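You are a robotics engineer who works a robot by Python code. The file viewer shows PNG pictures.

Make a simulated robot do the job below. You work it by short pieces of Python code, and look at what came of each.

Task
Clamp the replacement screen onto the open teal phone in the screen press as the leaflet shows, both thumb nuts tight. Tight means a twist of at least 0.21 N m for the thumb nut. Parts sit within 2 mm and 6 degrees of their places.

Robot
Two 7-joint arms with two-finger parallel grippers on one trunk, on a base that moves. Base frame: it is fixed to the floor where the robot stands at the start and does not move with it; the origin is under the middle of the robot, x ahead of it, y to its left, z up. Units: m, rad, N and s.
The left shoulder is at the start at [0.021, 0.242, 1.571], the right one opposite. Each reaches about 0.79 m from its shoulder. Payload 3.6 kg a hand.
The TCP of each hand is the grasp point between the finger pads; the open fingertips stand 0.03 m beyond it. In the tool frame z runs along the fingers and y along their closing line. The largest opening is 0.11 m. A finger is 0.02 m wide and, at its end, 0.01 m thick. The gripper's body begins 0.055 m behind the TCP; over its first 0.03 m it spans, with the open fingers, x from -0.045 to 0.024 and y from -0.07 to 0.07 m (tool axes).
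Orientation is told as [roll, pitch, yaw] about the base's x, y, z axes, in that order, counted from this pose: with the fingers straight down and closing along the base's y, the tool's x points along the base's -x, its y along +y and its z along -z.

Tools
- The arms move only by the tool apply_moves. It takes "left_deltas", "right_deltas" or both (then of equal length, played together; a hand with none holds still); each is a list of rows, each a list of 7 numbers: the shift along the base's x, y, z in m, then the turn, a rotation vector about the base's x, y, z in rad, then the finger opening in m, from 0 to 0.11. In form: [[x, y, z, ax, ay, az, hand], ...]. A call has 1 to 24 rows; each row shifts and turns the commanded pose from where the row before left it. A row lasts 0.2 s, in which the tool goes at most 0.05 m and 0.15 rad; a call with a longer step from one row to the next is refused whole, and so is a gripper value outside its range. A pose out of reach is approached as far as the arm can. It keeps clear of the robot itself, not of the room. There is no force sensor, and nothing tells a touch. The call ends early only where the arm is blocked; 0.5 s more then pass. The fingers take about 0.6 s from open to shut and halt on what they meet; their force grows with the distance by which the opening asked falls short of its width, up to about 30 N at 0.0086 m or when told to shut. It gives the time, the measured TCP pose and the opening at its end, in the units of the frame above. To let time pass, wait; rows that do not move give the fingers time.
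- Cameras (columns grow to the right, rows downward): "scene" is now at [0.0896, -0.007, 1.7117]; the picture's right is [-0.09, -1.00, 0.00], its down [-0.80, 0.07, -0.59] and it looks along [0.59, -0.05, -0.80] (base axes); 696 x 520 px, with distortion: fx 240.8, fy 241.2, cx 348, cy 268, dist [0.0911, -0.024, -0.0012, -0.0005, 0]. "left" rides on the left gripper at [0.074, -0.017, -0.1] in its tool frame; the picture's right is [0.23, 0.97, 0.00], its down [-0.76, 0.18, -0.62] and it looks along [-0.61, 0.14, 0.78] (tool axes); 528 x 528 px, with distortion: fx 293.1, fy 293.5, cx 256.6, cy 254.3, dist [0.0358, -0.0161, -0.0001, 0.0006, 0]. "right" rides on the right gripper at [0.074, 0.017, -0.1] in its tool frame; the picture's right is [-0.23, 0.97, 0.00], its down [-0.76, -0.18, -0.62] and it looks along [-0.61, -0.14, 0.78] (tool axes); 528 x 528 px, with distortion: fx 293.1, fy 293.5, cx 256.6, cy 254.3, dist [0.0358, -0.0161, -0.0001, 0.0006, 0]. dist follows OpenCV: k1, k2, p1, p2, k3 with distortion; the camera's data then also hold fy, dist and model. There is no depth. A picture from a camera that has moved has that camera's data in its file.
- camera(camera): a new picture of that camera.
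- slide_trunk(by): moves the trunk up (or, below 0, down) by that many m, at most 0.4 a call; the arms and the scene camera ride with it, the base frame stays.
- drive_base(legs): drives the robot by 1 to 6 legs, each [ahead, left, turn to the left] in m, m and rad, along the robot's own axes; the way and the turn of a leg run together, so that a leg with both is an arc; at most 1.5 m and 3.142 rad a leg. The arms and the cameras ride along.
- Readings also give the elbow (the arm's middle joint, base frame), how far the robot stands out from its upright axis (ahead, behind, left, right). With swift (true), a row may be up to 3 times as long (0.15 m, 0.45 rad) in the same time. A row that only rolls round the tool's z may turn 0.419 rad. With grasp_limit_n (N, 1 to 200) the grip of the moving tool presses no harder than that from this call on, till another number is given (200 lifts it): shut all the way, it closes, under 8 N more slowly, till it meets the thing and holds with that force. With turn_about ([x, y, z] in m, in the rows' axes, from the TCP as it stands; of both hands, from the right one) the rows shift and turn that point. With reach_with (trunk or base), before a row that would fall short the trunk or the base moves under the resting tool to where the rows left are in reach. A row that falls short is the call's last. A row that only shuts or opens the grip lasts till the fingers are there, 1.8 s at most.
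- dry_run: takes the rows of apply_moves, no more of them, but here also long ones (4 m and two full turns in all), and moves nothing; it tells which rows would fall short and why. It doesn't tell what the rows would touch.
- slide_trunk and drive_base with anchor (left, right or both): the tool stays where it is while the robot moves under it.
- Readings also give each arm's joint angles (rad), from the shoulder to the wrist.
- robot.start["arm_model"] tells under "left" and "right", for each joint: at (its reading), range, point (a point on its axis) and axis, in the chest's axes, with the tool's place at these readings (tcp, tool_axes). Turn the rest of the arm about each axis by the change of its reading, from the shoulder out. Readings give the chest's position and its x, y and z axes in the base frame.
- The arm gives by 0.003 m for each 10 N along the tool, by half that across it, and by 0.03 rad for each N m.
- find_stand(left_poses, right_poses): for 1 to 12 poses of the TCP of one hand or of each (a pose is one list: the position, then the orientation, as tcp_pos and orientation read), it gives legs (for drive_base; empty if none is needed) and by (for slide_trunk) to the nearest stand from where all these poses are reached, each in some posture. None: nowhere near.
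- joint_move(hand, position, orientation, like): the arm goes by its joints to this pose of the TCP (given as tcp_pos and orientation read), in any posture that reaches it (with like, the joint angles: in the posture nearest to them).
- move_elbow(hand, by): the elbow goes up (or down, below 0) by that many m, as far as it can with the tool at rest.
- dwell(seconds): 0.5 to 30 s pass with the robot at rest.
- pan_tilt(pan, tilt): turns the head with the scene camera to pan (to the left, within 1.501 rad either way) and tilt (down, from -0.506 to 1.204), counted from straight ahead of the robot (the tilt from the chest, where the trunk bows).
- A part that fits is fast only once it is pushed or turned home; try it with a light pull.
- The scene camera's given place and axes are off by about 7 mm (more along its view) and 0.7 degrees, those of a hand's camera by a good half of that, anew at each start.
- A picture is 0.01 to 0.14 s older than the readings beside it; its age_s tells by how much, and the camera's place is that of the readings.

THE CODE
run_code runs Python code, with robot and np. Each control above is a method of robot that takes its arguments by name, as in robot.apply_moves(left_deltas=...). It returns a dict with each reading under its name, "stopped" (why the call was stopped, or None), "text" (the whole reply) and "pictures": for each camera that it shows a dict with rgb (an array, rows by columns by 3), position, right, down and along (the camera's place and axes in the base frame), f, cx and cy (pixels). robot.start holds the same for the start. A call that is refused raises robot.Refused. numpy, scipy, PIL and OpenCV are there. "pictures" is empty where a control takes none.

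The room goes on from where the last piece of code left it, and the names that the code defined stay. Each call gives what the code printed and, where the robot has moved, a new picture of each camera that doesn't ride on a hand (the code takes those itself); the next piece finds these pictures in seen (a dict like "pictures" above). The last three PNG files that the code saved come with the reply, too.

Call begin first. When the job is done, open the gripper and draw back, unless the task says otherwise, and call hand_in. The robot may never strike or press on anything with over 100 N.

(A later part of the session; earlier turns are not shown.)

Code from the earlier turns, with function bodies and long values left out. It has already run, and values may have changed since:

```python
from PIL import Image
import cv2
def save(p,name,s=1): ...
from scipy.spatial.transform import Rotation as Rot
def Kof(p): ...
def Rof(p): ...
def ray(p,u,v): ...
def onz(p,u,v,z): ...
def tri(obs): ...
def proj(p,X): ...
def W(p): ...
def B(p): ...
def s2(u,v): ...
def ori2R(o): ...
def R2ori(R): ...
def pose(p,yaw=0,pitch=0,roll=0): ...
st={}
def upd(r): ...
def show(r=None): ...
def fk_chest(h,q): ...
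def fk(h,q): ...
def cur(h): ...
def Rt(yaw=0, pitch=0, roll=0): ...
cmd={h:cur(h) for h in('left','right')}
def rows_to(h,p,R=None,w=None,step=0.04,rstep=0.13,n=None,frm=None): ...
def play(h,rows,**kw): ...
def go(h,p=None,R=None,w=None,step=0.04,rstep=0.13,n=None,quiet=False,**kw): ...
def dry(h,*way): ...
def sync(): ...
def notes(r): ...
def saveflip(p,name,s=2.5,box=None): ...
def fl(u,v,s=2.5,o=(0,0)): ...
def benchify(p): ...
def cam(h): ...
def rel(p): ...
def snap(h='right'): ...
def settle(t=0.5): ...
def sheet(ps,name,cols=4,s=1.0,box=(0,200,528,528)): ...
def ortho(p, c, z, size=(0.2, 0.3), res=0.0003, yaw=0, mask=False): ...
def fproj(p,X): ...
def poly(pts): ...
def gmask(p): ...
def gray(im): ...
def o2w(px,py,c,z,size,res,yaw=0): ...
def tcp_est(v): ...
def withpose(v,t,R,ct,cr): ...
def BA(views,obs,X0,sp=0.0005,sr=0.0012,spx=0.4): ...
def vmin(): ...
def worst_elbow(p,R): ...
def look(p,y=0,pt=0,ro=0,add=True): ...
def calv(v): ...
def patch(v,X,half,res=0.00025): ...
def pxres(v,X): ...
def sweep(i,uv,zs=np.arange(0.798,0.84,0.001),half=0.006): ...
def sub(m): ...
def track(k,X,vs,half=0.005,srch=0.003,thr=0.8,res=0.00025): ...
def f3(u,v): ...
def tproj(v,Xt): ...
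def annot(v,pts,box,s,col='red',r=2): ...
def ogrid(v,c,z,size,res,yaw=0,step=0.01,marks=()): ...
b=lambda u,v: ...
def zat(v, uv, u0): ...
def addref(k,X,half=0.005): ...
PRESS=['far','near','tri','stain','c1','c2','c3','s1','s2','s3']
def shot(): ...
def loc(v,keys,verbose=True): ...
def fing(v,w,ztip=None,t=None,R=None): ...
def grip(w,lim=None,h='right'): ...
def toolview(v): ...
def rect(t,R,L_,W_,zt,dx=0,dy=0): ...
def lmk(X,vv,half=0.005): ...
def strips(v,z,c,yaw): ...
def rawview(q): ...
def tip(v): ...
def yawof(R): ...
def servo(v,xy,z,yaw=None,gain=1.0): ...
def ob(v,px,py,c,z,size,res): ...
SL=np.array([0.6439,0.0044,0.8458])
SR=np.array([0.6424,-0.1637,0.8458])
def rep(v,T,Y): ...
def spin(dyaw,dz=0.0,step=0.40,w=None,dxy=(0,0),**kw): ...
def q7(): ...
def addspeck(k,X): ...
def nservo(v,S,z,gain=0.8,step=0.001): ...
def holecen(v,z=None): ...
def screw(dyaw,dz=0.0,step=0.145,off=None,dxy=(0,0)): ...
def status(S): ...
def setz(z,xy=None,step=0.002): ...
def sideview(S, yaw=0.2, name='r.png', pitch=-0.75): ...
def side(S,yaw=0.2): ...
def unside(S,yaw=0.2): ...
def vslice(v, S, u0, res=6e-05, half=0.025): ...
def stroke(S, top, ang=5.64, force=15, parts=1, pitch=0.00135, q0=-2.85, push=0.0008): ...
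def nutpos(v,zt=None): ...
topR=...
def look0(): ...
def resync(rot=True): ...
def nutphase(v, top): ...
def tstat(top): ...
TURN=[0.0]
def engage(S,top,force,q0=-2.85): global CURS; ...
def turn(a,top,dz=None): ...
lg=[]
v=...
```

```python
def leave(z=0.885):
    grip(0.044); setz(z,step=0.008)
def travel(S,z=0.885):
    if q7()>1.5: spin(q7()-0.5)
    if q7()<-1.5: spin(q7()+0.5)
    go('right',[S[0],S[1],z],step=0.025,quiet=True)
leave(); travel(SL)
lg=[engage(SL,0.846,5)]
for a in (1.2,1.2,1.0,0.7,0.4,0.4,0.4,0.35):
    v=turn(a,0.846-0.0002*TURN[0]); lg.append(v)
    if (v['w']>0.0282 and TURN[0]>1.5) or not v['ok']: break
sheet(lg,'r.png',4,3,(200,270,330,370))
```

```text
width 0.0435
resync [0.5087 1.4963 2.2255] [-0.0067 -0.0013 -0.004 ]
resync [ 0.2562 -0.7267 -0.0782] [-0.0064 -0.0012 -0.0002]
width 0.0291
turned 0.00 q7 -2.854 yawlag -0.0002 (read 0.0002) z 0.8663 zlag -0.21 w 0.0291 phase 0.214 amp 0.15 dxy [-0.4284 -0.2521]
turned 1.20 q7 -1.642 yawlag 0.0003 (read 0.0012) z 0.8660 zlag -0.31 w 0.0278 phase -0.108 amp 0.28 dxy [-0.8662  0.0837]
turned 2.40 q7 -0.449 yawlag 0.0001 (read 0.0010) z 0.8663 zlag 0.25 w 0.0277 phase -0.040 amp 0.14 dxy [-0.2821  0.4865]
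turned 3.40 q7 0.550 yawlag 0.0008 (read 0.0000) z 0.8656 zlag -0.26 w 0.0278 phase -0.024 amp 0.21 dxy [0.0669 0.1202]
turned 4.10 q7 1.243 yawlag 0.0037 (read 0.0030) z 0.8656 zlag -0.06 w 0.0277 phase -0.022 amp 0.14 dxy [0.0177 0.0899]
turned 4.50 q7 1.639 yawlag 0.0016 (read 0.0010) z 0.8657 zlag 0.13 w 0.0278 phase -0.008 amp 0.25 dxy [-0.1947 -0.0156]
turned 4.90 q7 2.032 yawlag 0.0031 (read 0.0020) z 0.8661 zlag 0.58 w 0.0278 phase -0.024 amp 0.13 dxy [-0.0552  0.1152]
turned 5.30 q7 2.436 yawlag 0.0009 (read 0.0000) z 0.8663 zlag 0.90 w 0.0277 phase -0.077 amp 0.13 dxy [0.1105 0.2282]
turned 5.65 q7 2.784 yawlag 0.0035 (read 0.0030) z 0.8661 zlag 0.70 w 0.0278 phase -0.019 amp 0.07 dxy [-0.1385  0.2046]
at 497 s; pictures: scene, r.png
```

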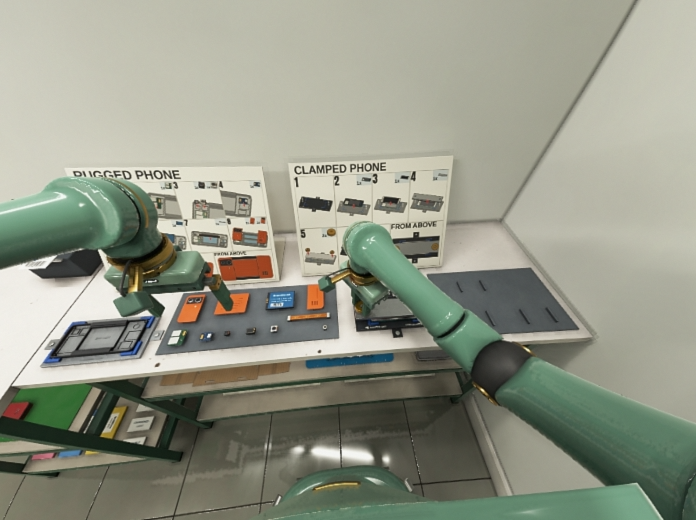

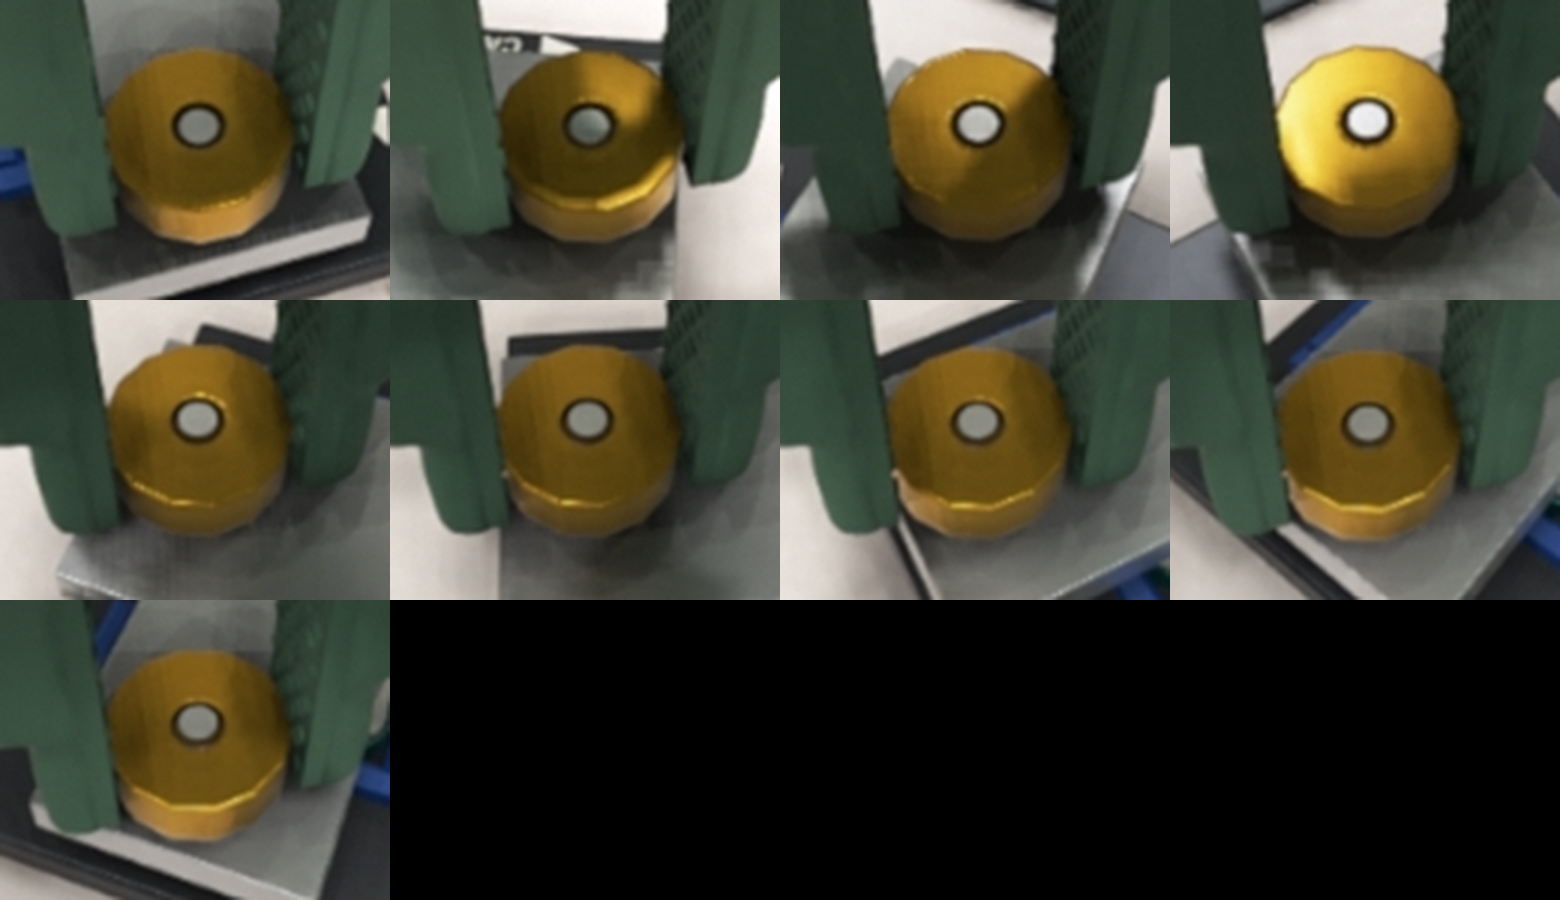

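```python
grip(0.044)
lg=[engage(SL,0.845,5,q0=-1.4)]
for i in range(12):
    v=turn(0.2,0.845,dz=0); lg.append(v)
    if (v['w']>0.0283 and min(x['w'] for x in lg)<0.028) or not v['ok']: break
sheet(lg,'r.png',4,3,(200,270,330,370))
```

```text
width 0.0437
resync [-0.4027 -0.0149  0.5298] [-0.0041  0.0026  0.001 ]
resync [-0.8139  0.0386 -0.2336] [-0.0046  0.0009 -0.0003]
width 0.0293
turned 0.00 q7 -1.382 yawlag 0.0007 (read -0.0005) z 0.8658 zlag 0.33 w 0.0293 phase -0.011 amp 0.20 dxy [0.4074 0.4108]
turned 0.20 q7 -1.185 yawlag -0.0046 (read -0.0046) z 0.8658 zlag 0.32 w 0.0285 phase -0.016 amp 0.09 dxy [-0.3479 -0.0085]
turned 0.40 q7 -0.997 yawlag 0.0037 (read 0.0043) z 0.8655 zlag 0.02 w 0.0278 phase 0.063 amp 0.13 dxy [-0.1915 -0.0338]
turned 0.60 q7 -0.798 yawlag 0.0053 (read 0.0053) z 0.8658 zlag 0.30 w 0.0278 phase 0.055 amp 0.13 dxy [ 0.0731 -0.043 ]
turned 0.80 q7 -0.595 yawlag -0.0002 (read 0.0013) z 0.8660 zlag 0.48 w 0.0278 phase 0.061 amp 0.14 dxy [ 0.2701 -0.0634]
turned 1.00 q7 -0.396 yawlag 0.0009 (read 0.0013) z 0.8658 zlag 0.28 w 0.0278 phase 0.071 amp 0.17 dxy [ 0.0653 -0.3597]
turned 1.20 q7 -0.190 yawlag 0.0025 (read 0.0033) z 0.8659 zlag 0.41 w 0.0278 phase 0.056 amp 0.15 dxy [ 0.2743 -0.3967]
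turned 1.40 q7 0.010 yawlag 0.0014 (read 0.0013) z 0.8657 zlag 0.25 w 0.0278 phase 0.035 amp 0.16 dxy [ 0.3687 -0.5232]
turned 1.60 q7 0.211 yawlag 0.0012 (read 0.0003) z 0.8657 zlag 0.19 w 0.0278 phase 0.041 amp 0.18 dxy [ 0.1127 -0.5701]
turned 1.80 q7 0.414 yawlag -0.0000 (read -0.0017) z 0.8655 zlag 0.04 w 0.0278 phase 0.037 amp 0.27 dxy [ 0.0759 -0.5708]
turned 2.00 q7 0.613 yawlag 0.0026 (read 0.0032) z 0.8654 zlag -0.07 w 0.0278 phase 0.045 amp 0.23 dxy [ 0.0897 -0.5254]
turned 2.20 q7 0.806 yawlag 0.0056 (read 0.0052) z 0.8652 zlag -0.26 w 0.0278 phase 0.061 amp 0.17 dxy [ 0.0019 -0.3166]
turned 2.40 q7 1.007 yawlag -0.0012 (read -0.0028) z 0.8652 zlag -0.28 w 0.0278 phase 0.059 amp 0.18 dxy [ 0.339  -0.0402]
at 523 s; pictures: scene, r.png
```

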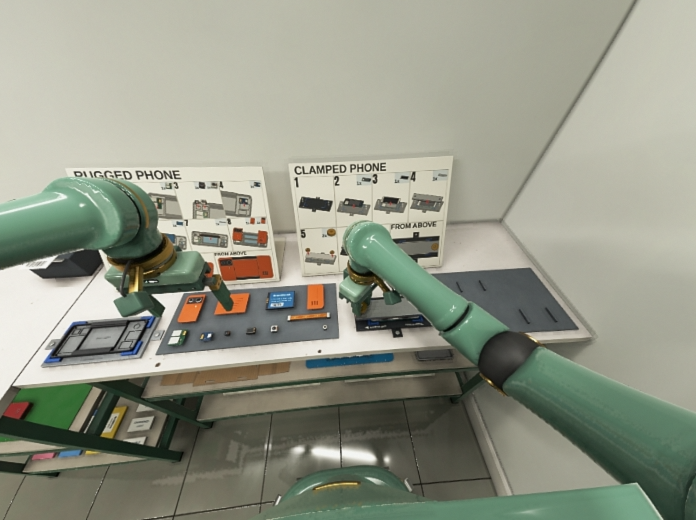

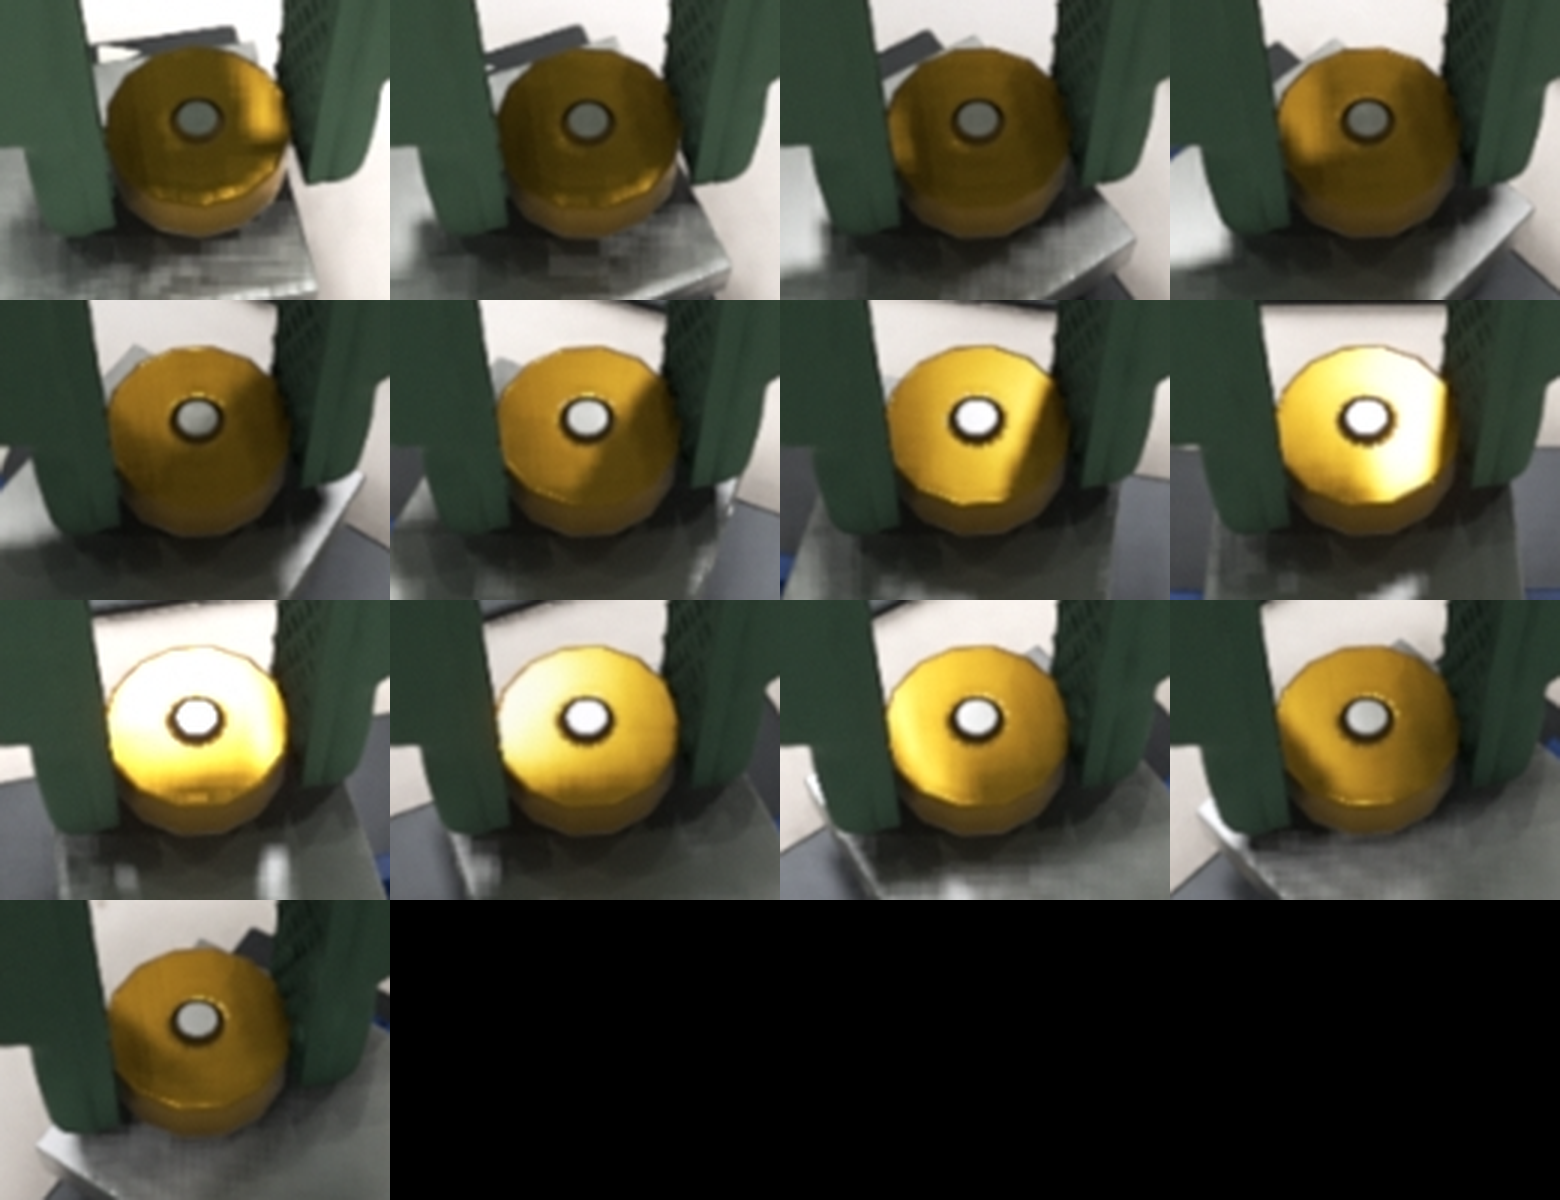

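```python
leave(0.905); spin(0.2-yawof(cmd['right'][1])); resync()
vL=side(SL); unside(SL); go('right',[SR[0],SR[1],0.905],quiet=True); vR=side(SR)
Image.fromarray(np.vstack([np.hstack([vslice(vL,SL,SL[0]-d),vslice(vR,SR,SR[0]-d)]) for d in (0.009,0.025)])).save('r.png')
unside(SR)
```

```text
width 0.0438
resync [ 1.0855 -0.5121  0.7466] [ 0.0021 -0.0022  0.0013]
every row is in reach (np.float64(-0.38324097240888777), np.float64(0.3315042059541319))
right at [ 0.5936 -0.0022  0.8804] err [-0.3444 -0.5672  0.4   ] rot err [ 0.0045 -0.0022 -0.0005] w 0.1102 elbow [ 0.3684 -0.3073  0.9726] ok True
est [ 0.593  -0.0015  0.881 ] d [-0.8992  0.0502  1.0011] drot [ 0.0048 -0.0018  0.    ] w 0.1102 q7 1.62 vmin -0.374
loc n 7 tcp [ 0.5931 -0.0013  0.88  ] shift [ 0.1049  0.2414 -1.0118] rms px 0.41
every row is in reach (np.float64(-0.5063096942215202), np.float64(0.30477161276500075))
right at [ 0.5921 -0.1692  0.88  ] err [-0.3438  0.4692  0.    ] rot err [ 0.0076 -0.0046  0.0025] w 0.1102 elbow [ 0.2168 -0.3681  0.9856] ok True
est [ 0.5914 -0.1694  0.881 ] d [-0.9624  0.2778  0.9882] drot [ 0.0064 -0.0007  0.0054] w 0.1102 q7 0.89 vmin -0.444
loc n 7 tcp [ 0.5924 -0.1696  0.8798] shift [ 0.9837 -0.1438 -1.218 ] rms px 0.33
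at 541 s; pictures: scene, r.png
```

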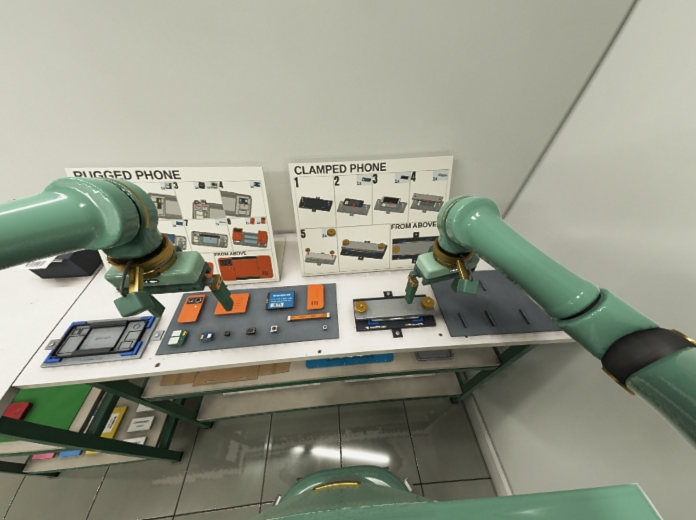

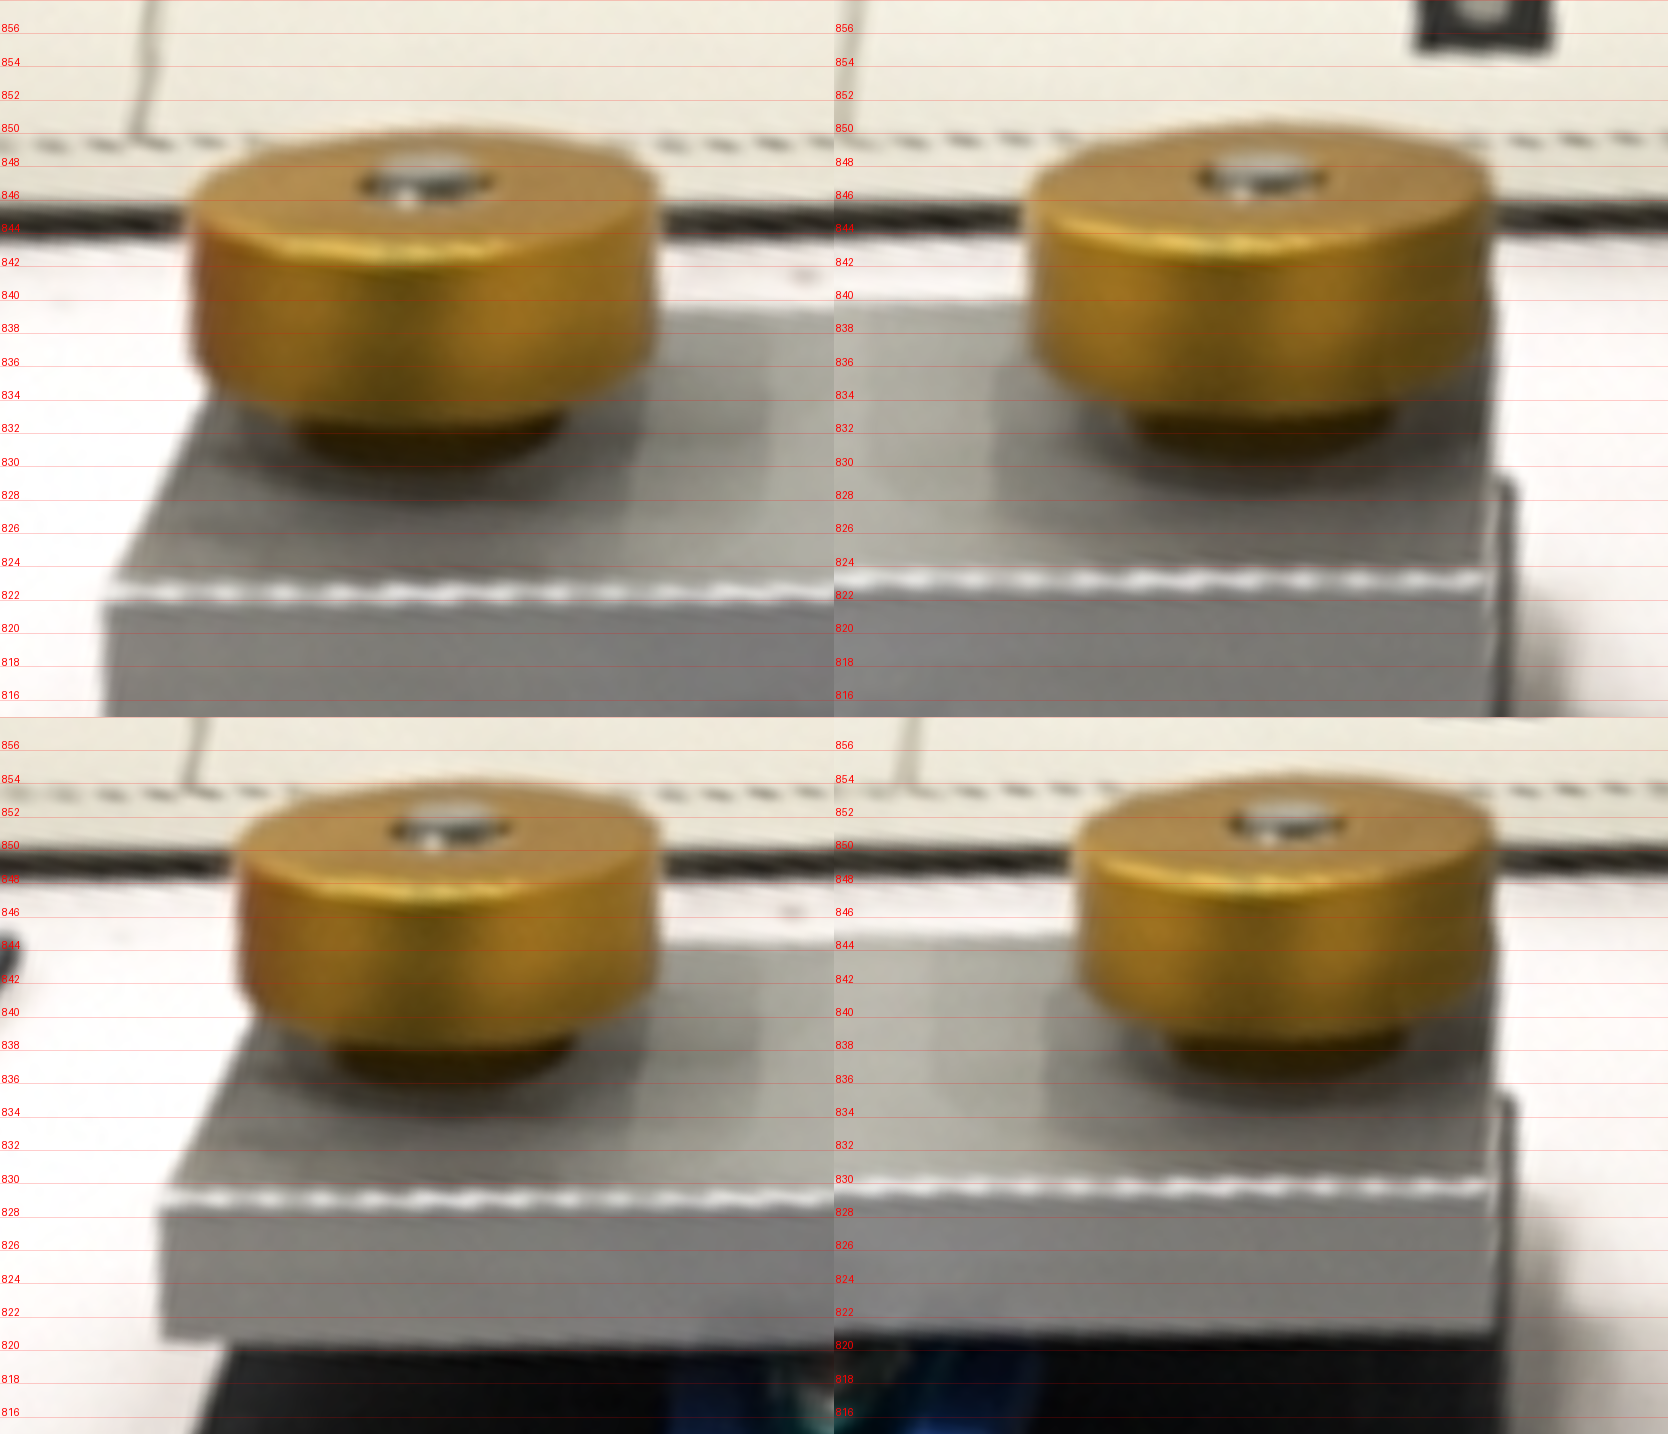

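```python
def snug(S,top,force,nmax,a=0.2,q0=-2.0,thr=0.0005):
    lg=[engage(S,top,force,q0=q0)]
    for i in range(nmax):
        v=turn(a,top,dz=0); lg.append(v); wm=min(x['w'] for x in lg)
        if (v['w']>wm+thr) or not v['ok'] or q7()+a>2.9: break
    return lg
lg=snug(SR,0.845,5,20)
sheet(lg[-8:],'r.png',4,3,(200,270,330,370))
```

```text
resync [-1.046   0.0073 -0.038 ] [-0.0031  0.003  -0.0041]
resync [-0.6408  0.1264 -0.3969] [-0.0031  0.0028  0.001 ]
width 0.0287
turned 0.00 q7 -2.004 yawlag -0.0016 (read -0.0018) z 0.8658 zlag 0.34 w 0.0287 phase 0.079 amp 0.14 dxy [ 0.2839 -0.1994]
turned 0.20 q7 -1.805 yawlag 0.0020 (read 0.0022) z 0.8660 zlag 0.49 w 0.0278 phase -0.085 amp 0.19 dxy [ 0.368  -0.3793]
turned 0.40 q7 -1.606 yawlag 0.0039 (read 0.0052) z 0.8659 zlag 0.40 w 0.0278 phase -0.057 amp 0.07 dxy [ 0.2668 -0.4007]
turned 0.60 q7 -1.403 yawlag 0.0007 (read 0.0002) z 0.8650 zlag -0.46 w 0.0278 phase -0.150 amp 0.14 dxy [0.3114 0.1746]
turned 0.80 q7 -1.208 yawlag 0.0046 (read 0.0040) z 0.8653 zlag -0.19 w 0.0278 phase -0.144 amp 0.10 dxy [0.2538 0.0633]
turned 1.00 q7 -1.007 yawlag 0.0001 (read 0.0000) z 0.8654 zlag -0.11 w 0.0278 phase -0.158 amp 0.17 dxy [0.311  0.0851]
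turned 1.20 q7 -0.812 yawlag 0.0045 (read 0.0040) z 0.8654 zlag -0.08 w 0.0278 phase -0.158 amp 0.12 dxy [ 0.2952 -0.0136]
turned 1.40 q7 -0.609 yawlag 0.0062 (read 0.0070) z 0.8653 zlag -0.24 w 0.0278 phase -0.150 amp 0.09 dxy [0.6089 0.0746]
turned 1.60 q7 -0.405 yawlag 0.0061 (read 0.0070) z 0.8653 zlag -0.16 w 0.0278 phase -0.173 amp 0.09 dxy [0.5341 0.3013]
turned 1.80 q7 -0.209 yawlag 0.0069 (read 0.0070) z 0.8650 zlag -0.53 w 0.0278 phase -0.136 amp 0.14 dxy [0.3153 0.5723]
turned 2.00 q7 -0.010 yawlag 0.0057 (read 0.0060) z 0.8653 zlag -0.16 w 0.0278 phase -0.113 amp 0.11 dxy [0.1548 0.5624]
turned 2.20 q7 0.187 yawlag 0.0060 (read 0.0050) z 0.8655 zlag -0.05 w 0.0278 phase -0.008 amp 0.08 dxy [0.4144 0.6104]
turned 2.40 q7 0.384 yawlag 0.0019 (read 0.0010) z 0.8653 zlag -0.21 w 0.0278 phase -0.187 amp 0.07 dxy [0.5714 0.5699]
turned 2.60 q7 0.585 yawlag 0.0058 (read 0.0060) z 0.8655 zlag -0.01 w 0.0278 phase -0.142 amp 0.10 dxy [0.8597 0.5362]
turned 2.80 q7 0.785 yawlag 0.0009 (read 0.0010) z 0.8657 zlag 0.18 w 0.0279 phase -0.182 amp 0.12 dxy [0.6851 0.1797]
turned 3.00 q7 0.984 yawlag 0.0016 (read 0.0010) z 0.8653 zlag -0.18 w 0.0278 phase -0.138 amp 0.06 dxy [1.0632 0.487 ]
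turned 3.20 q7 1.178 yawlag 0.0051 (read 0.0050) z 0.8658 zlag 0.32 w 0.0279 phase -0.067 amp 0.12 dxy [1.1164 0.0898]
turned 3.40 q7 1.377 yawlag 0.0046 (read 0.0040) z 0.8654 zlag -0.10 w 0.0281 phase 0.063 amp 0.11 dxy [1.6936 0.1649]
turned 3.60 q7 1.587 yawlag 0.0002 (read -0.0010) z 0.8653 zlag -0.19 w 0.0287 phase -0.050 amp 0.15 dxy [ 1.4345 -0.0593]
at 578 s; pictures: scene, r.png
```

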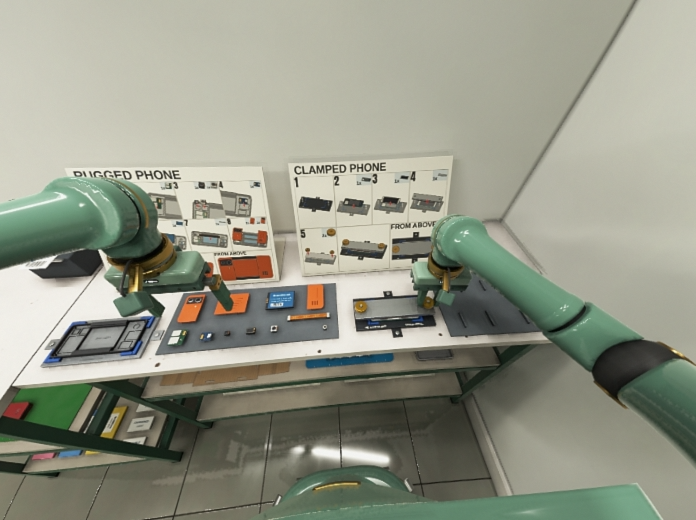

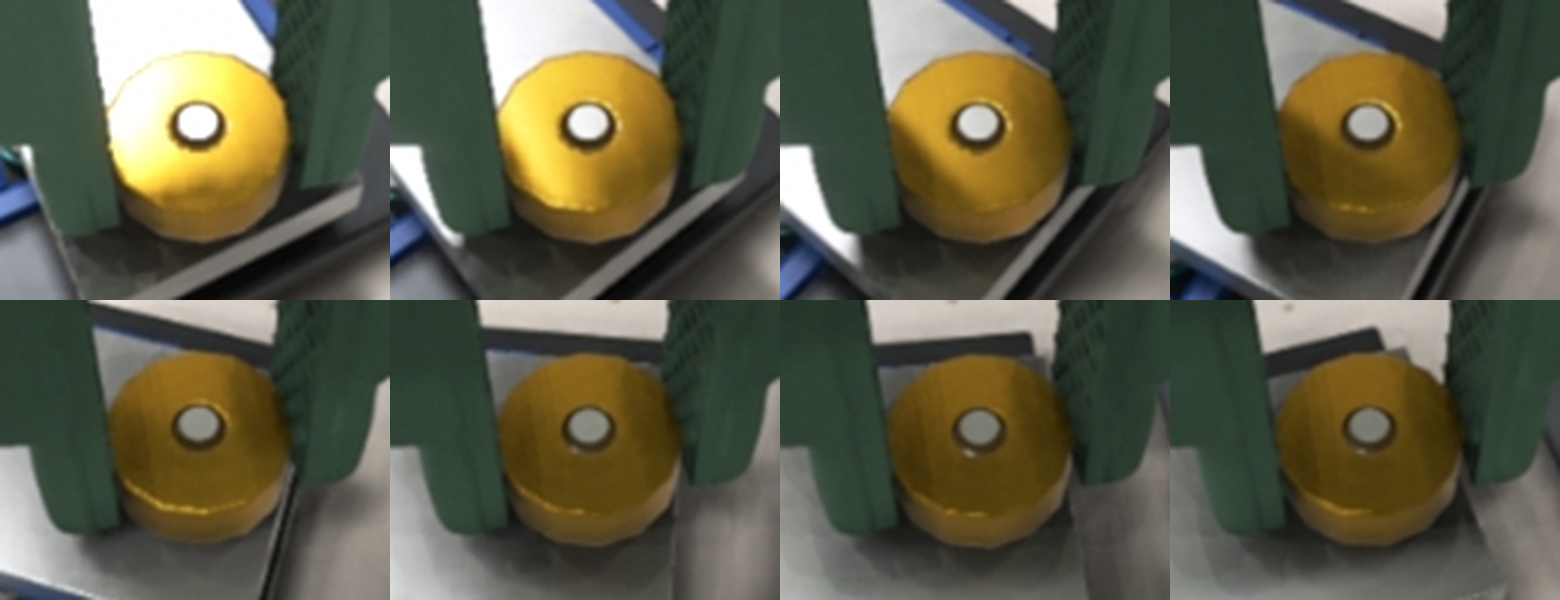

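```python
leave(); travel(SL)
lg=snug(SL,0.8445,5,20)
sheet(lg[-8:],'r.png',4,3,(200,270,330,370))
```

```text
width 0.0438
resync [0.5948 0.5539 1.1793] [-0.004  -0.0001  0.0027]
resync [ 0.3637  0.0503 -0.5413] [-0.0031 -0.     -0.0002]
width 0.0284
turned 0.00 q7 -2.000 yawlag 0.0017 (read 0.0037) z 0.8646 zlag -0.41 w 0.0284 phase 0.188 amp 0.38 dxy [-0.6319  0.0868]
turned 0.20 q7 -1.801 yawlag -0.0036 (read -0.0063) z 0.8645 zlag -0.50 w 0.0284 phase 0.116 amp 0.19 dxy [-0.7835 -0.0734]
turned 0.40 q7 -1.604 yawlag -0.0005 (read -0.0013) z 0.8647 zlag -0.29 w 0.0284 phase 0.133 amp 0.24 dxy [-0.591   0.0492]
turned 0.60 q7 -1.405 yawlag 0.0002 (read -0.0003) z 0.8645 zlag -0.48 w 0.0285 phase 0.005 amp 0.13 dxy [-0.6828  0.3018]
turned 0.80 q7 -1.199 yawlag -0.0022 (read -0.0013) z 0.8647 zlag -0.34 w 0.0285 phase 0.185 amp 0.23 dxy [-0.85    0.3389]
turned 1.00 q7 -1.009 yawlag 0.0012 (read 0.0015) z 0.8645 zlag -0.48 w 0.0288 phase 0.196 amp 0.14 dxy [-0.7121  0.2837]
turned 1.20 q7 -0.803 yawlag -0.0019 (read -0.0025) z 0.8647 zlag -0.26 w 0.0296 phase -0.174 amp 0.11 dxy [0.3157 0.0563]
at 601 s; pictures: scene, r.png
```

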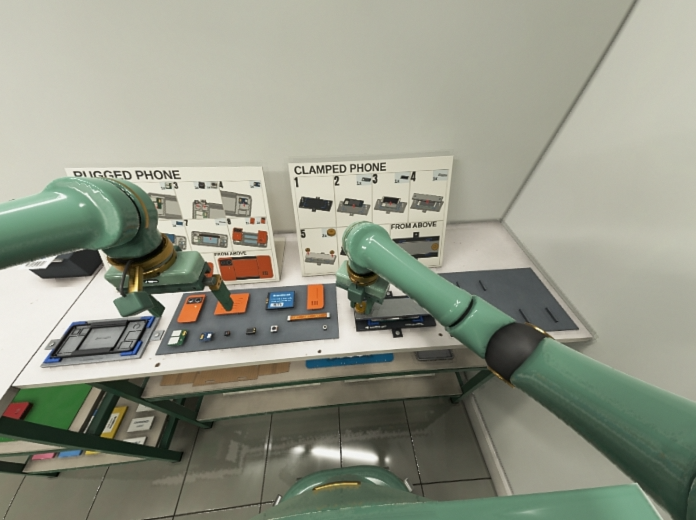

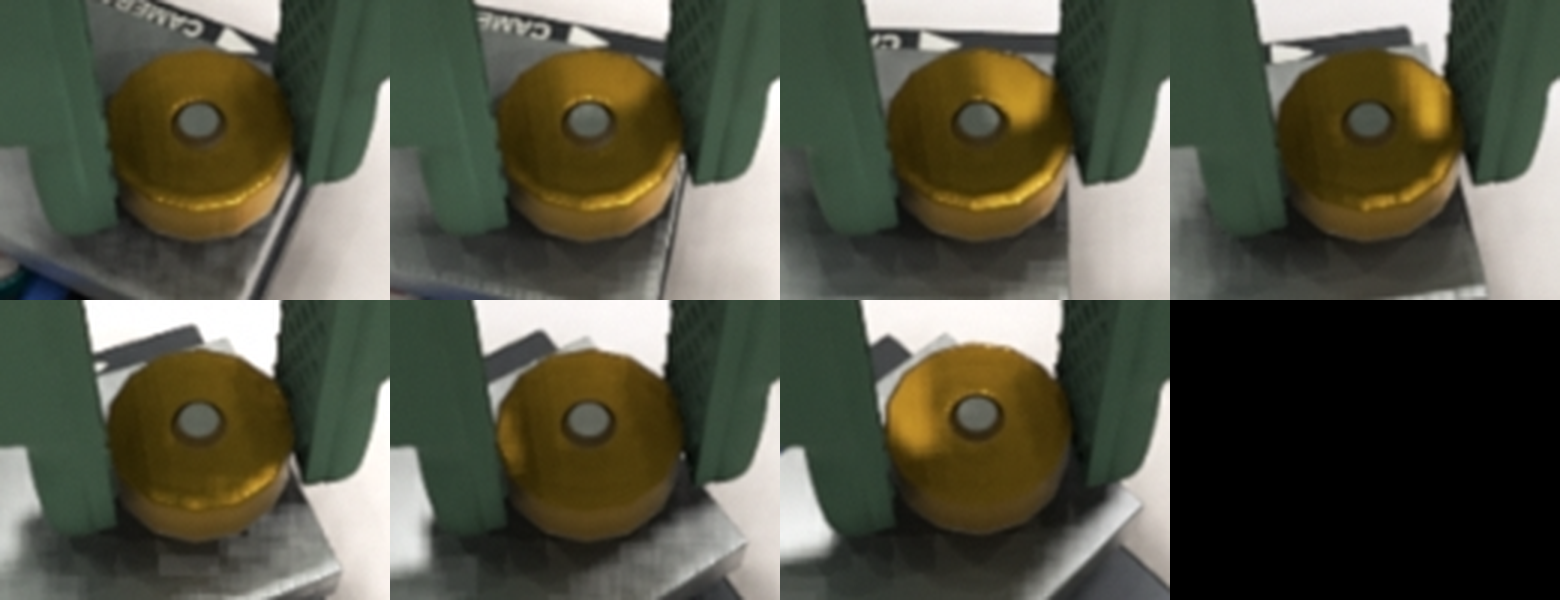

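```python
def absphase(v,S,top,span=1.5):
    y0=yawof(v['est'][1]); th=y0+np.linspace(-span,span,301); rr=np.linspace(0.012,0.018,121); T,Rr=np.meshgrid(th,rr,indexing='ij')
    X=np.stack([S[0]+Rr*np.cos(T),S[1]+Rr*np.sin(T),np.full_like(T,top)],-1).reshape(-1,3)
    uv=fproj(v,X).reshape(*T.shape,2).astype(np.float32); im=cv2.remap(v['rgb'].astype(np.float32),uv[...,0],uv[...,1],cv2.INTER_CUBIC)
    b=im[...,2]; lo=b[:,:20].mean(1,keepdims=True); hi=b[:,-30:-15].mean(1,keepdims=True); f=np.clip((b[:,20:-25]-lo)/(hi-lo+1e-6),0,1)
    r=rr[20]+(1-f).sum(1)*0.00005; ok=(hi-lo)[:,0]>25
    A=np.stack([np.ones_like(th),np.cos(th),np.sin(th),np.cos(2*th),np.sin(2*th),np.cos(14*th),np.sin(14*th)],1); w=ok*1.0
    for it in range(5):
        k=np.linalg.lstsq(A*w[:,None],r*w,rcond=None)[0]; w=ok/np.sqrt(1+((r-A@k)/0.0001)**2)
    return round(float(np.arctan2(k[6],k[5])/14),3),round(float(np.hypot(k[5],k[6])*1000),2)
def nutview(S,top):
    spin(0.0-yawof(cmd['right'][1]),w=0.07); setz(0.878,S[:2],step=0.008); v=look0(); print('nut phase',absphase(v,S,top)); return v
leave(0.878); aL0=nutview(SL,0.844)
def tighten(S,top,force,nmax=12,q0=-0.2,a=0.1):
    lg=[engage(S,top,force,q0=q0)]
    for i in range(nmax):
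        ok=screw(-a,0,off=np.zeros(2),step=0.05); TURN[0]+=a
        e=Rot.from_matrix(cur('right')[1]@cmd['right'][1].T).as_rotvec()[2]; print('   at once: lag %.4f w %.4f'%(e,st['right_gripper_width']),end=' | ')
        v=tstat(top); lg.append(v); wm=min(x['w'] for x in lg)
        if (v['w']>wm+0.001) or not ok: break
    return lg
lg=tighten(SL,0.844,14)
sheet(lg[-8:],'r.png',4,3,(200,270,330,370))
```

```text
width 0.0442
nut phase (0.187, 0.1)
resync [-0.4243 -0.0752  0.0191] [ 0.0013  0.0047 -0.0019]
resync [ 0.198   0.3119 -0.1863] [ 0.001   0.0044 -0.0001]
width 0.0275
turned 0.00 q7 -0.253 yawlag 0.0026 (read 0.0030) z 0.8646 zlag 0.10 w 0.0274 phase -0.042 amp 0.16 dxy [ 0.2283 -0.0517]
   at once: lag 0.0090 w 0.0274 | turned 0.10 q7 -0.155 yawlag 0.0053 (read 0.0040) z 0.8643 zlag -0.22 w 0.0274 phase -0.034 amp 0.17 dxy [ 0.1474 -0.0355]
   at once: lag 0.0100 w 0.0274 | turned 0.20 q7 -0.058 yawlag 0.0053 (read 0.0060) z 0.8642 zlag -0.26 w 0.0274 phase -0.044 amp 0.21 dxy [ 0.2626 -0.1782]
   at once: lag 0.0110 w 0.0274 | turned 0.30 q7 0.038 yawlag 0.0086 (read 0.0080) z 0.8643 zlag -0.16 w 0.0274 phase -0.038 amp 0.22 dxy [ 0.2079 -0.2635]
   at once: lag 0.0110 w 0.0274 | turned 0.40 q7 0.138 yawlag 0.0092 (read 0.0080) z 0.8644 zlag -0.10 w 0.0274 phase -0.039 amp 0.21 dxy [ 0.2899 -0.3821]
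   at once: lag 0.0070 w 0.0274 | turned 0.50 q7 0.243 yawlag 0.0053 (read 0.0050) z 0.8642 zlag -0.31 w 0.0274 phase -0.022 amp 0.21 dxy [ 0.1254 -0.3287]
   at once: lag 0.0150 w 0.0274 | turned 0.60 q7 0.335 yawlag 0.0111 (read 0.0110) z 0.8641 zlag -0.40 w 0.0274 phase -0.020 amp 0.22 dxy [ 0.0792 -0.3106]
   at once: lag 0.0090 w 0.0274 | turned 0.70 q7 0.440 yawlag 0.0074 (read 0.0070) z 0.8640 zlag -0.47 w 0.0274 phase -0.024 amp 0.25 dxy [ 0.163  -0.2807]
   at once: lag 0.0080 w 0.0274 | turned 0.80 q7 0.541 yawlag 0.0060 (read 0.0060) z 0.8640 zlag -0.46 w 0.0274 phase -0.023 amp 0.20 dxy [ 0.1291 -0.2478]
   at once: lag 0.0170 w 0.0274 | turned 0.90 q7 0.634 yawlag 0.0123 (read 0.0110) z 0.8640 zlag -0.51 w 0.0274 phase -0.021 amp 0.18 dxy [ 0.162  -0.3316]
   at once: lag 0.0160 w 0.0275 | turned 1.00 q7 0.737 yawlag 0.0122 (read 0.0100) z 0.8641 zlag -0.39 w 0.0275 phase -0.005 amp 0.15 dxy [ 0.1595 -0.1895]
   at once: lag 0.0140 w 0.0275 | turned 1.10 q7 0.840 yawlag 0.0096 (read 0.0090) z 0.8641 zlag -0.39 w 0.0275 phase -0.019 amp 0.18 dxy [ 0.1583 -0.2052]
   at once: lag 0.0120 w 0.0275 | turned 1.20 q7 0.941 yawlag 0.0092 (read 0.0100) z 0.8641 zlag -0.44 w 0.0275 phase -0.018 amp 0.18 dxy [ 0.052  -0.1934]
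at 629 s; pictures: scene, r.png
```

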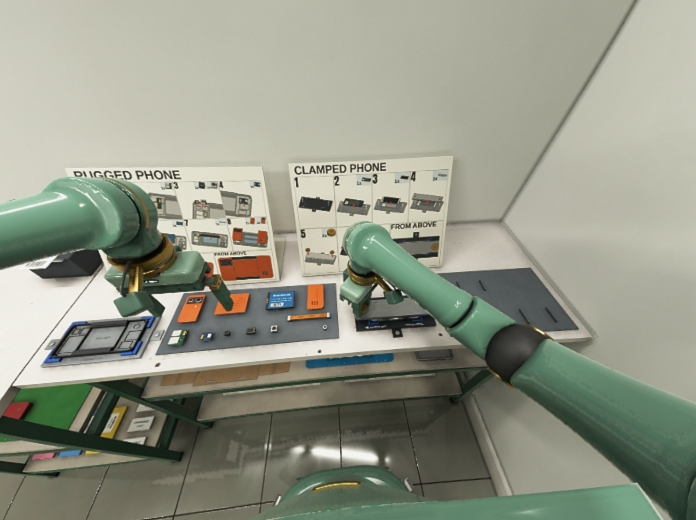

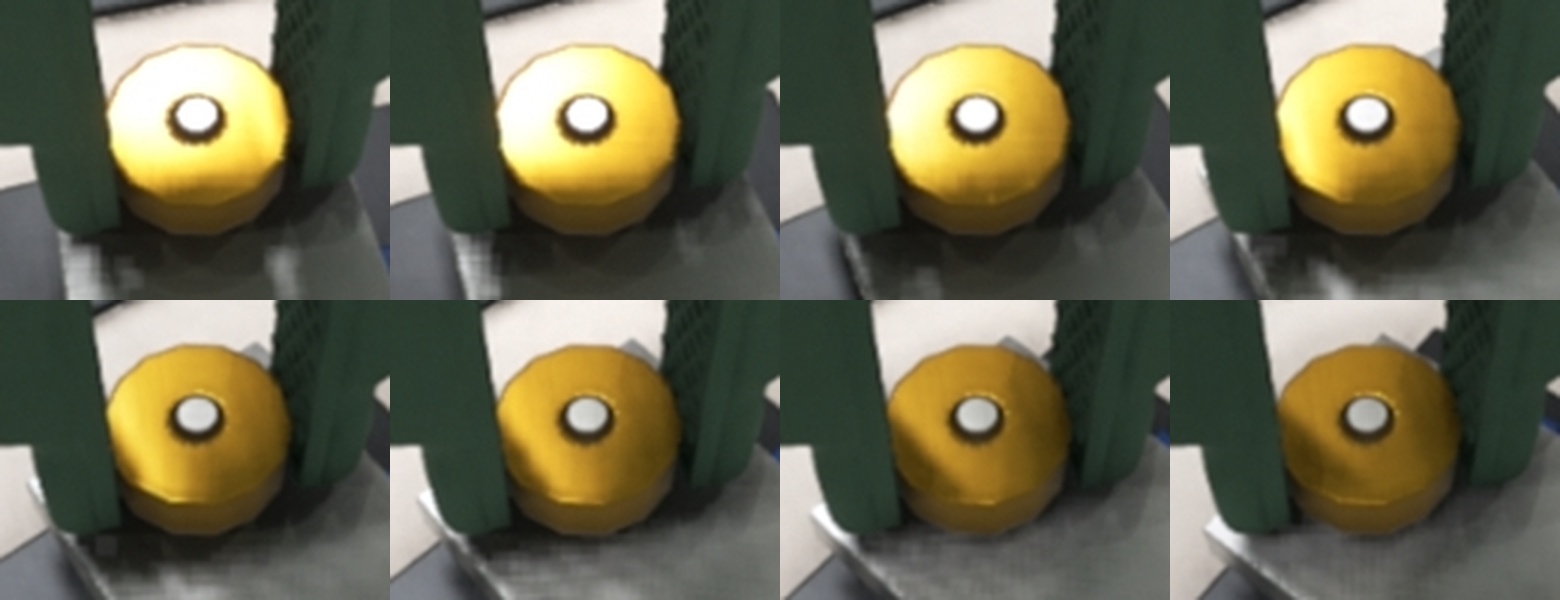

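```python
grip(0.044); v=tstat(0.844); setz(0.885,step=0.008); travel(SR)
lg=tighten(SR,0.844,14,q0=-0.2)
sheet(lg[-8:],'r.png',4,3,(200,270,330,370))
```

```text
width 0.0443
turned 1.20 q7 0.942 yawlag 0.0042 (read 0.0040) z 0.8640 zlag -0.51 w 0.0443 phase -0.028 amp 0.12 dxy [ 0.8585 -0.1454]
resync [0.6335 0.5011 0.2856] [0.0036 0.0049 0.0012]
resync [-0.1461 -0.009   0.0213] [ 0.0024  0.0045 -0.0007]
width 0.0284
turned 0.00 q7 -0.260 yawlag -0.0027 (read -0.0025) z 0.8645 zlag 0.04 w 0.0284 phase -0.078 amp 0.10 dxy [ 0.6725 -0.7509]
   at once: lag -0.0015 w 0.0275 | turned 0.10 q7 -0.164 yawlag -0.0008 (read -0.0015) z 0.8630 zlag -1.47 w 0.0274 phase 0.013 amp 0.19 dxy [-0.1633  0.7442]
   at once: lag 0.0085 w 0.0274 | turned 0.20 q7 -0.072 yawlag 0.0069 (read 0.0065) z 0.8637 zlag -0.84 w 0.0276 phase 0.061 amp 0.17 dxy [0.0199 0.5069]
   at once: lag 0.0115 w 0.0276 | turned 0.30 q7 0.031 yawlag 0.0094 (read 0.0095) z 0.8637 zlag -0.77 w 0.0276 phase 0.072 amp 0.18 dxy [0.0774 0.6965]
   at once: lag 0.0085 w 0.0276 | turned 0.40 q7 0.129 yawlag 0.0061 (read 0.0065) z 0.8635 zlag -1.04 w 0.0276 phase 0.053 amp 0.20 dxy [0.1182 0.6618]
   at once: lag 0.0165 w 0.0276 | turned 0.50 q7 0.222 yawlag 0.0127 (read 0.0135) z 0.8637 zlag -0.84 w 0.0276 phase 0.057 amp 0.19 dxy [0.2883 0.5276]
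   at once: lag 0.0165 w 0.0279 | turned 0.60 q7 0.326 yawlag 0.0131 (read 0.0125) z 0.8635 zlag -0.96 w 0.0278 phase 0.047 amp 0.18 dxy [0.3112 0.4289]
   at once: lag 0.0135 w 0.0279 | turned 0.70 q7 0.428 yawlag 0.0082 (read 0.0075) z 0.8635 zlag -1.03 w 0.0279 phase 0.115 amp 0.20 dxy [ 0.2378 -0.0001]
   at once: lag 0.0095 w 0.0285 | turned 0.80 q7 0.534 yawlag 0.0056 (read 0.0035) z 0.8637 zlag -0.77 w 0.0284 phase 0.167 amp 0.12 dxy [ 0.0645 -0.3167]
   at once: lag 0.0125 w 0.0289 | turned 0.90 q7 0.627 yawlag 0.0109 (read 0.0105) z 0.8637 zlag -0.77 w 0.0289 phase -0.196 amp 0.05 dxy [0.5683 0.251 ]
at 653 s; pictures: scene, r.png
```

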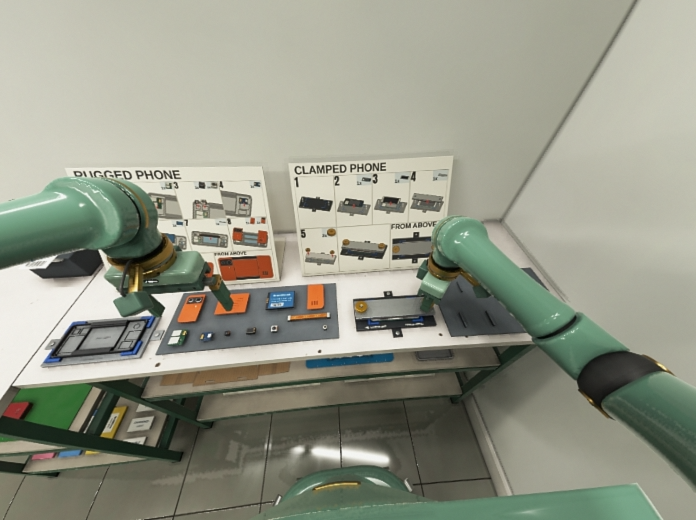

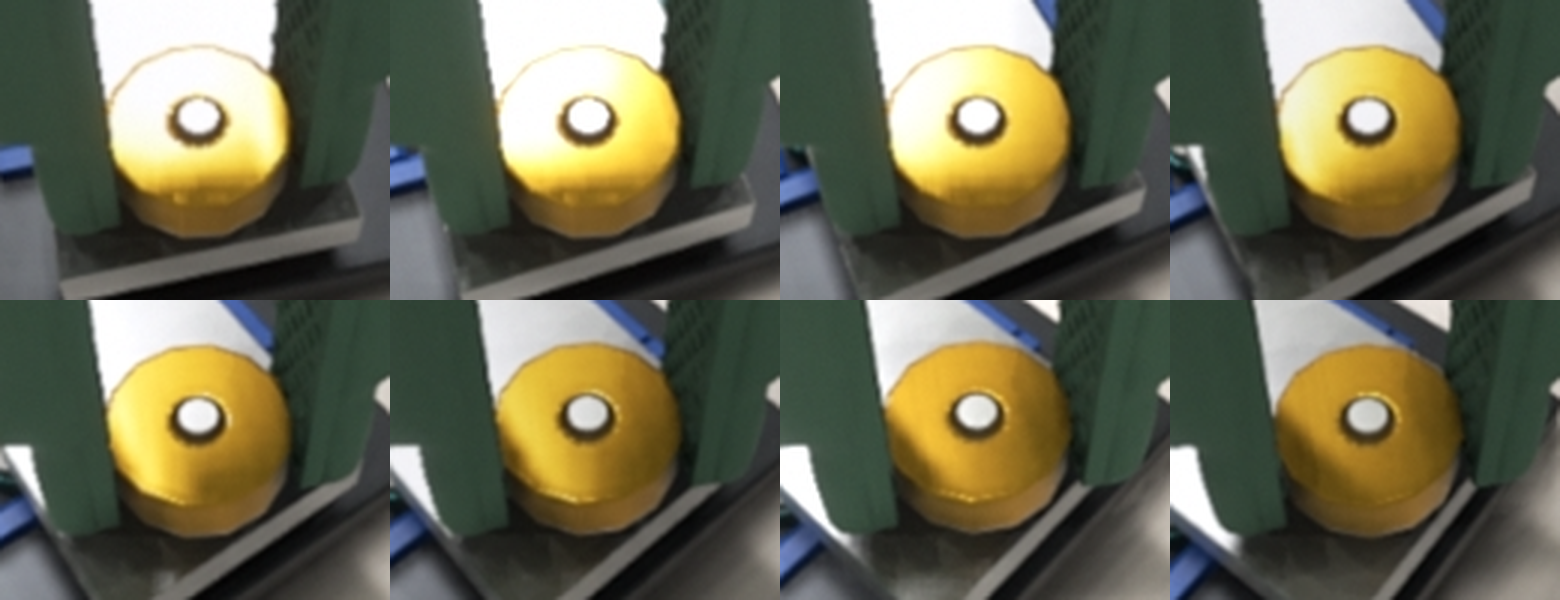

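```python
grip(0.044); v=tstat(0.844); setz(0.885,step=0.008); travel(SL)
lg=tighten(SL,0.844,19,q0=0.15,nmax=12)
grip(0.044); v=tstat(0.844)
sheet(lg[-8:],'r.png',4,3,(200,270,330,370))
```

```text
width 0.044
turned 0.90 q7 0.637 yawlag 0.0017 (read 0.0015) z 0.8639 zlag -0.59 w 0.0440 phase -0.162 amp 0.07 dxy [ 0.3326 -0.8702]
resync [ 0.3488 -0.2176 -0.2694] [-0.0042  0.0066  0.0022]
resync [-0.0106  0.0454 -0.0274] [-0.0044  0.0063  0.0006]
width 0.0273
turned 0.00 q7 0.138 yawlag 0.0028 (read 0.0036) z 0.8637 zlag -0.79 w 0.0273 phase 0.057 amp 0.15 dxy [ 0.2118 -0.9347]
   at once: lag 0.0136 w 0.0273 | turned 0.10 q7 0.232 yawlag 0.0074 (read 0.0066) z 0.8636 zlag -0.94 w 0.0273 phase 0.056 amp 0.16 dxy [ 0.1357 -0.7985]
   at once: lag 0.0126 w 0.0273 | turned 0.20 q7 0.330 yawlag 0.0090 (read 0.0077) z 0.8636 zlag -0.93 w 0.0273 phase 0.044 amp 0.17 dxy [ 0.0867 -0.8508]
   at once: lag 0.0116 w 0.0273 | turned 0.30 q7 0.431 yawlag 0.0088 (read 0.0066) z 0.8634 zlag -1.09 w 0.0273 phase 0.038 amp 0.21 dxy [-0.0065 -0.7613]
   at once: lag 0.0106 w 0.0279 | turned 0.40 q7 0.534 yawlag 0.0052 (read 0.0057) z 0.8634 zlag -1.06 w 0.0276 phase 0.094 amp 0.18 dxy [-0.0411 -0.5334]
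   at once: lag 0.0076 w 0.0284 | turned 0.50 q7 0.634 yawlag 0.0054 (read 0.0046) z 0.8636 zlag -0.86 w 0.0284 phase 0.166 amp 0.09 dxy [-0.0031 -0.1475]
width 0.0445
turned 0.50 q7 0.634 yawlag 0.0048 (read 0.0046) z 0.8637 zlag -0.83 w 0.0445 phase 0.219 amp 0.13 dxy [-0.7513 -0.4844]
at 674 s; pictures: scene, r.png
```

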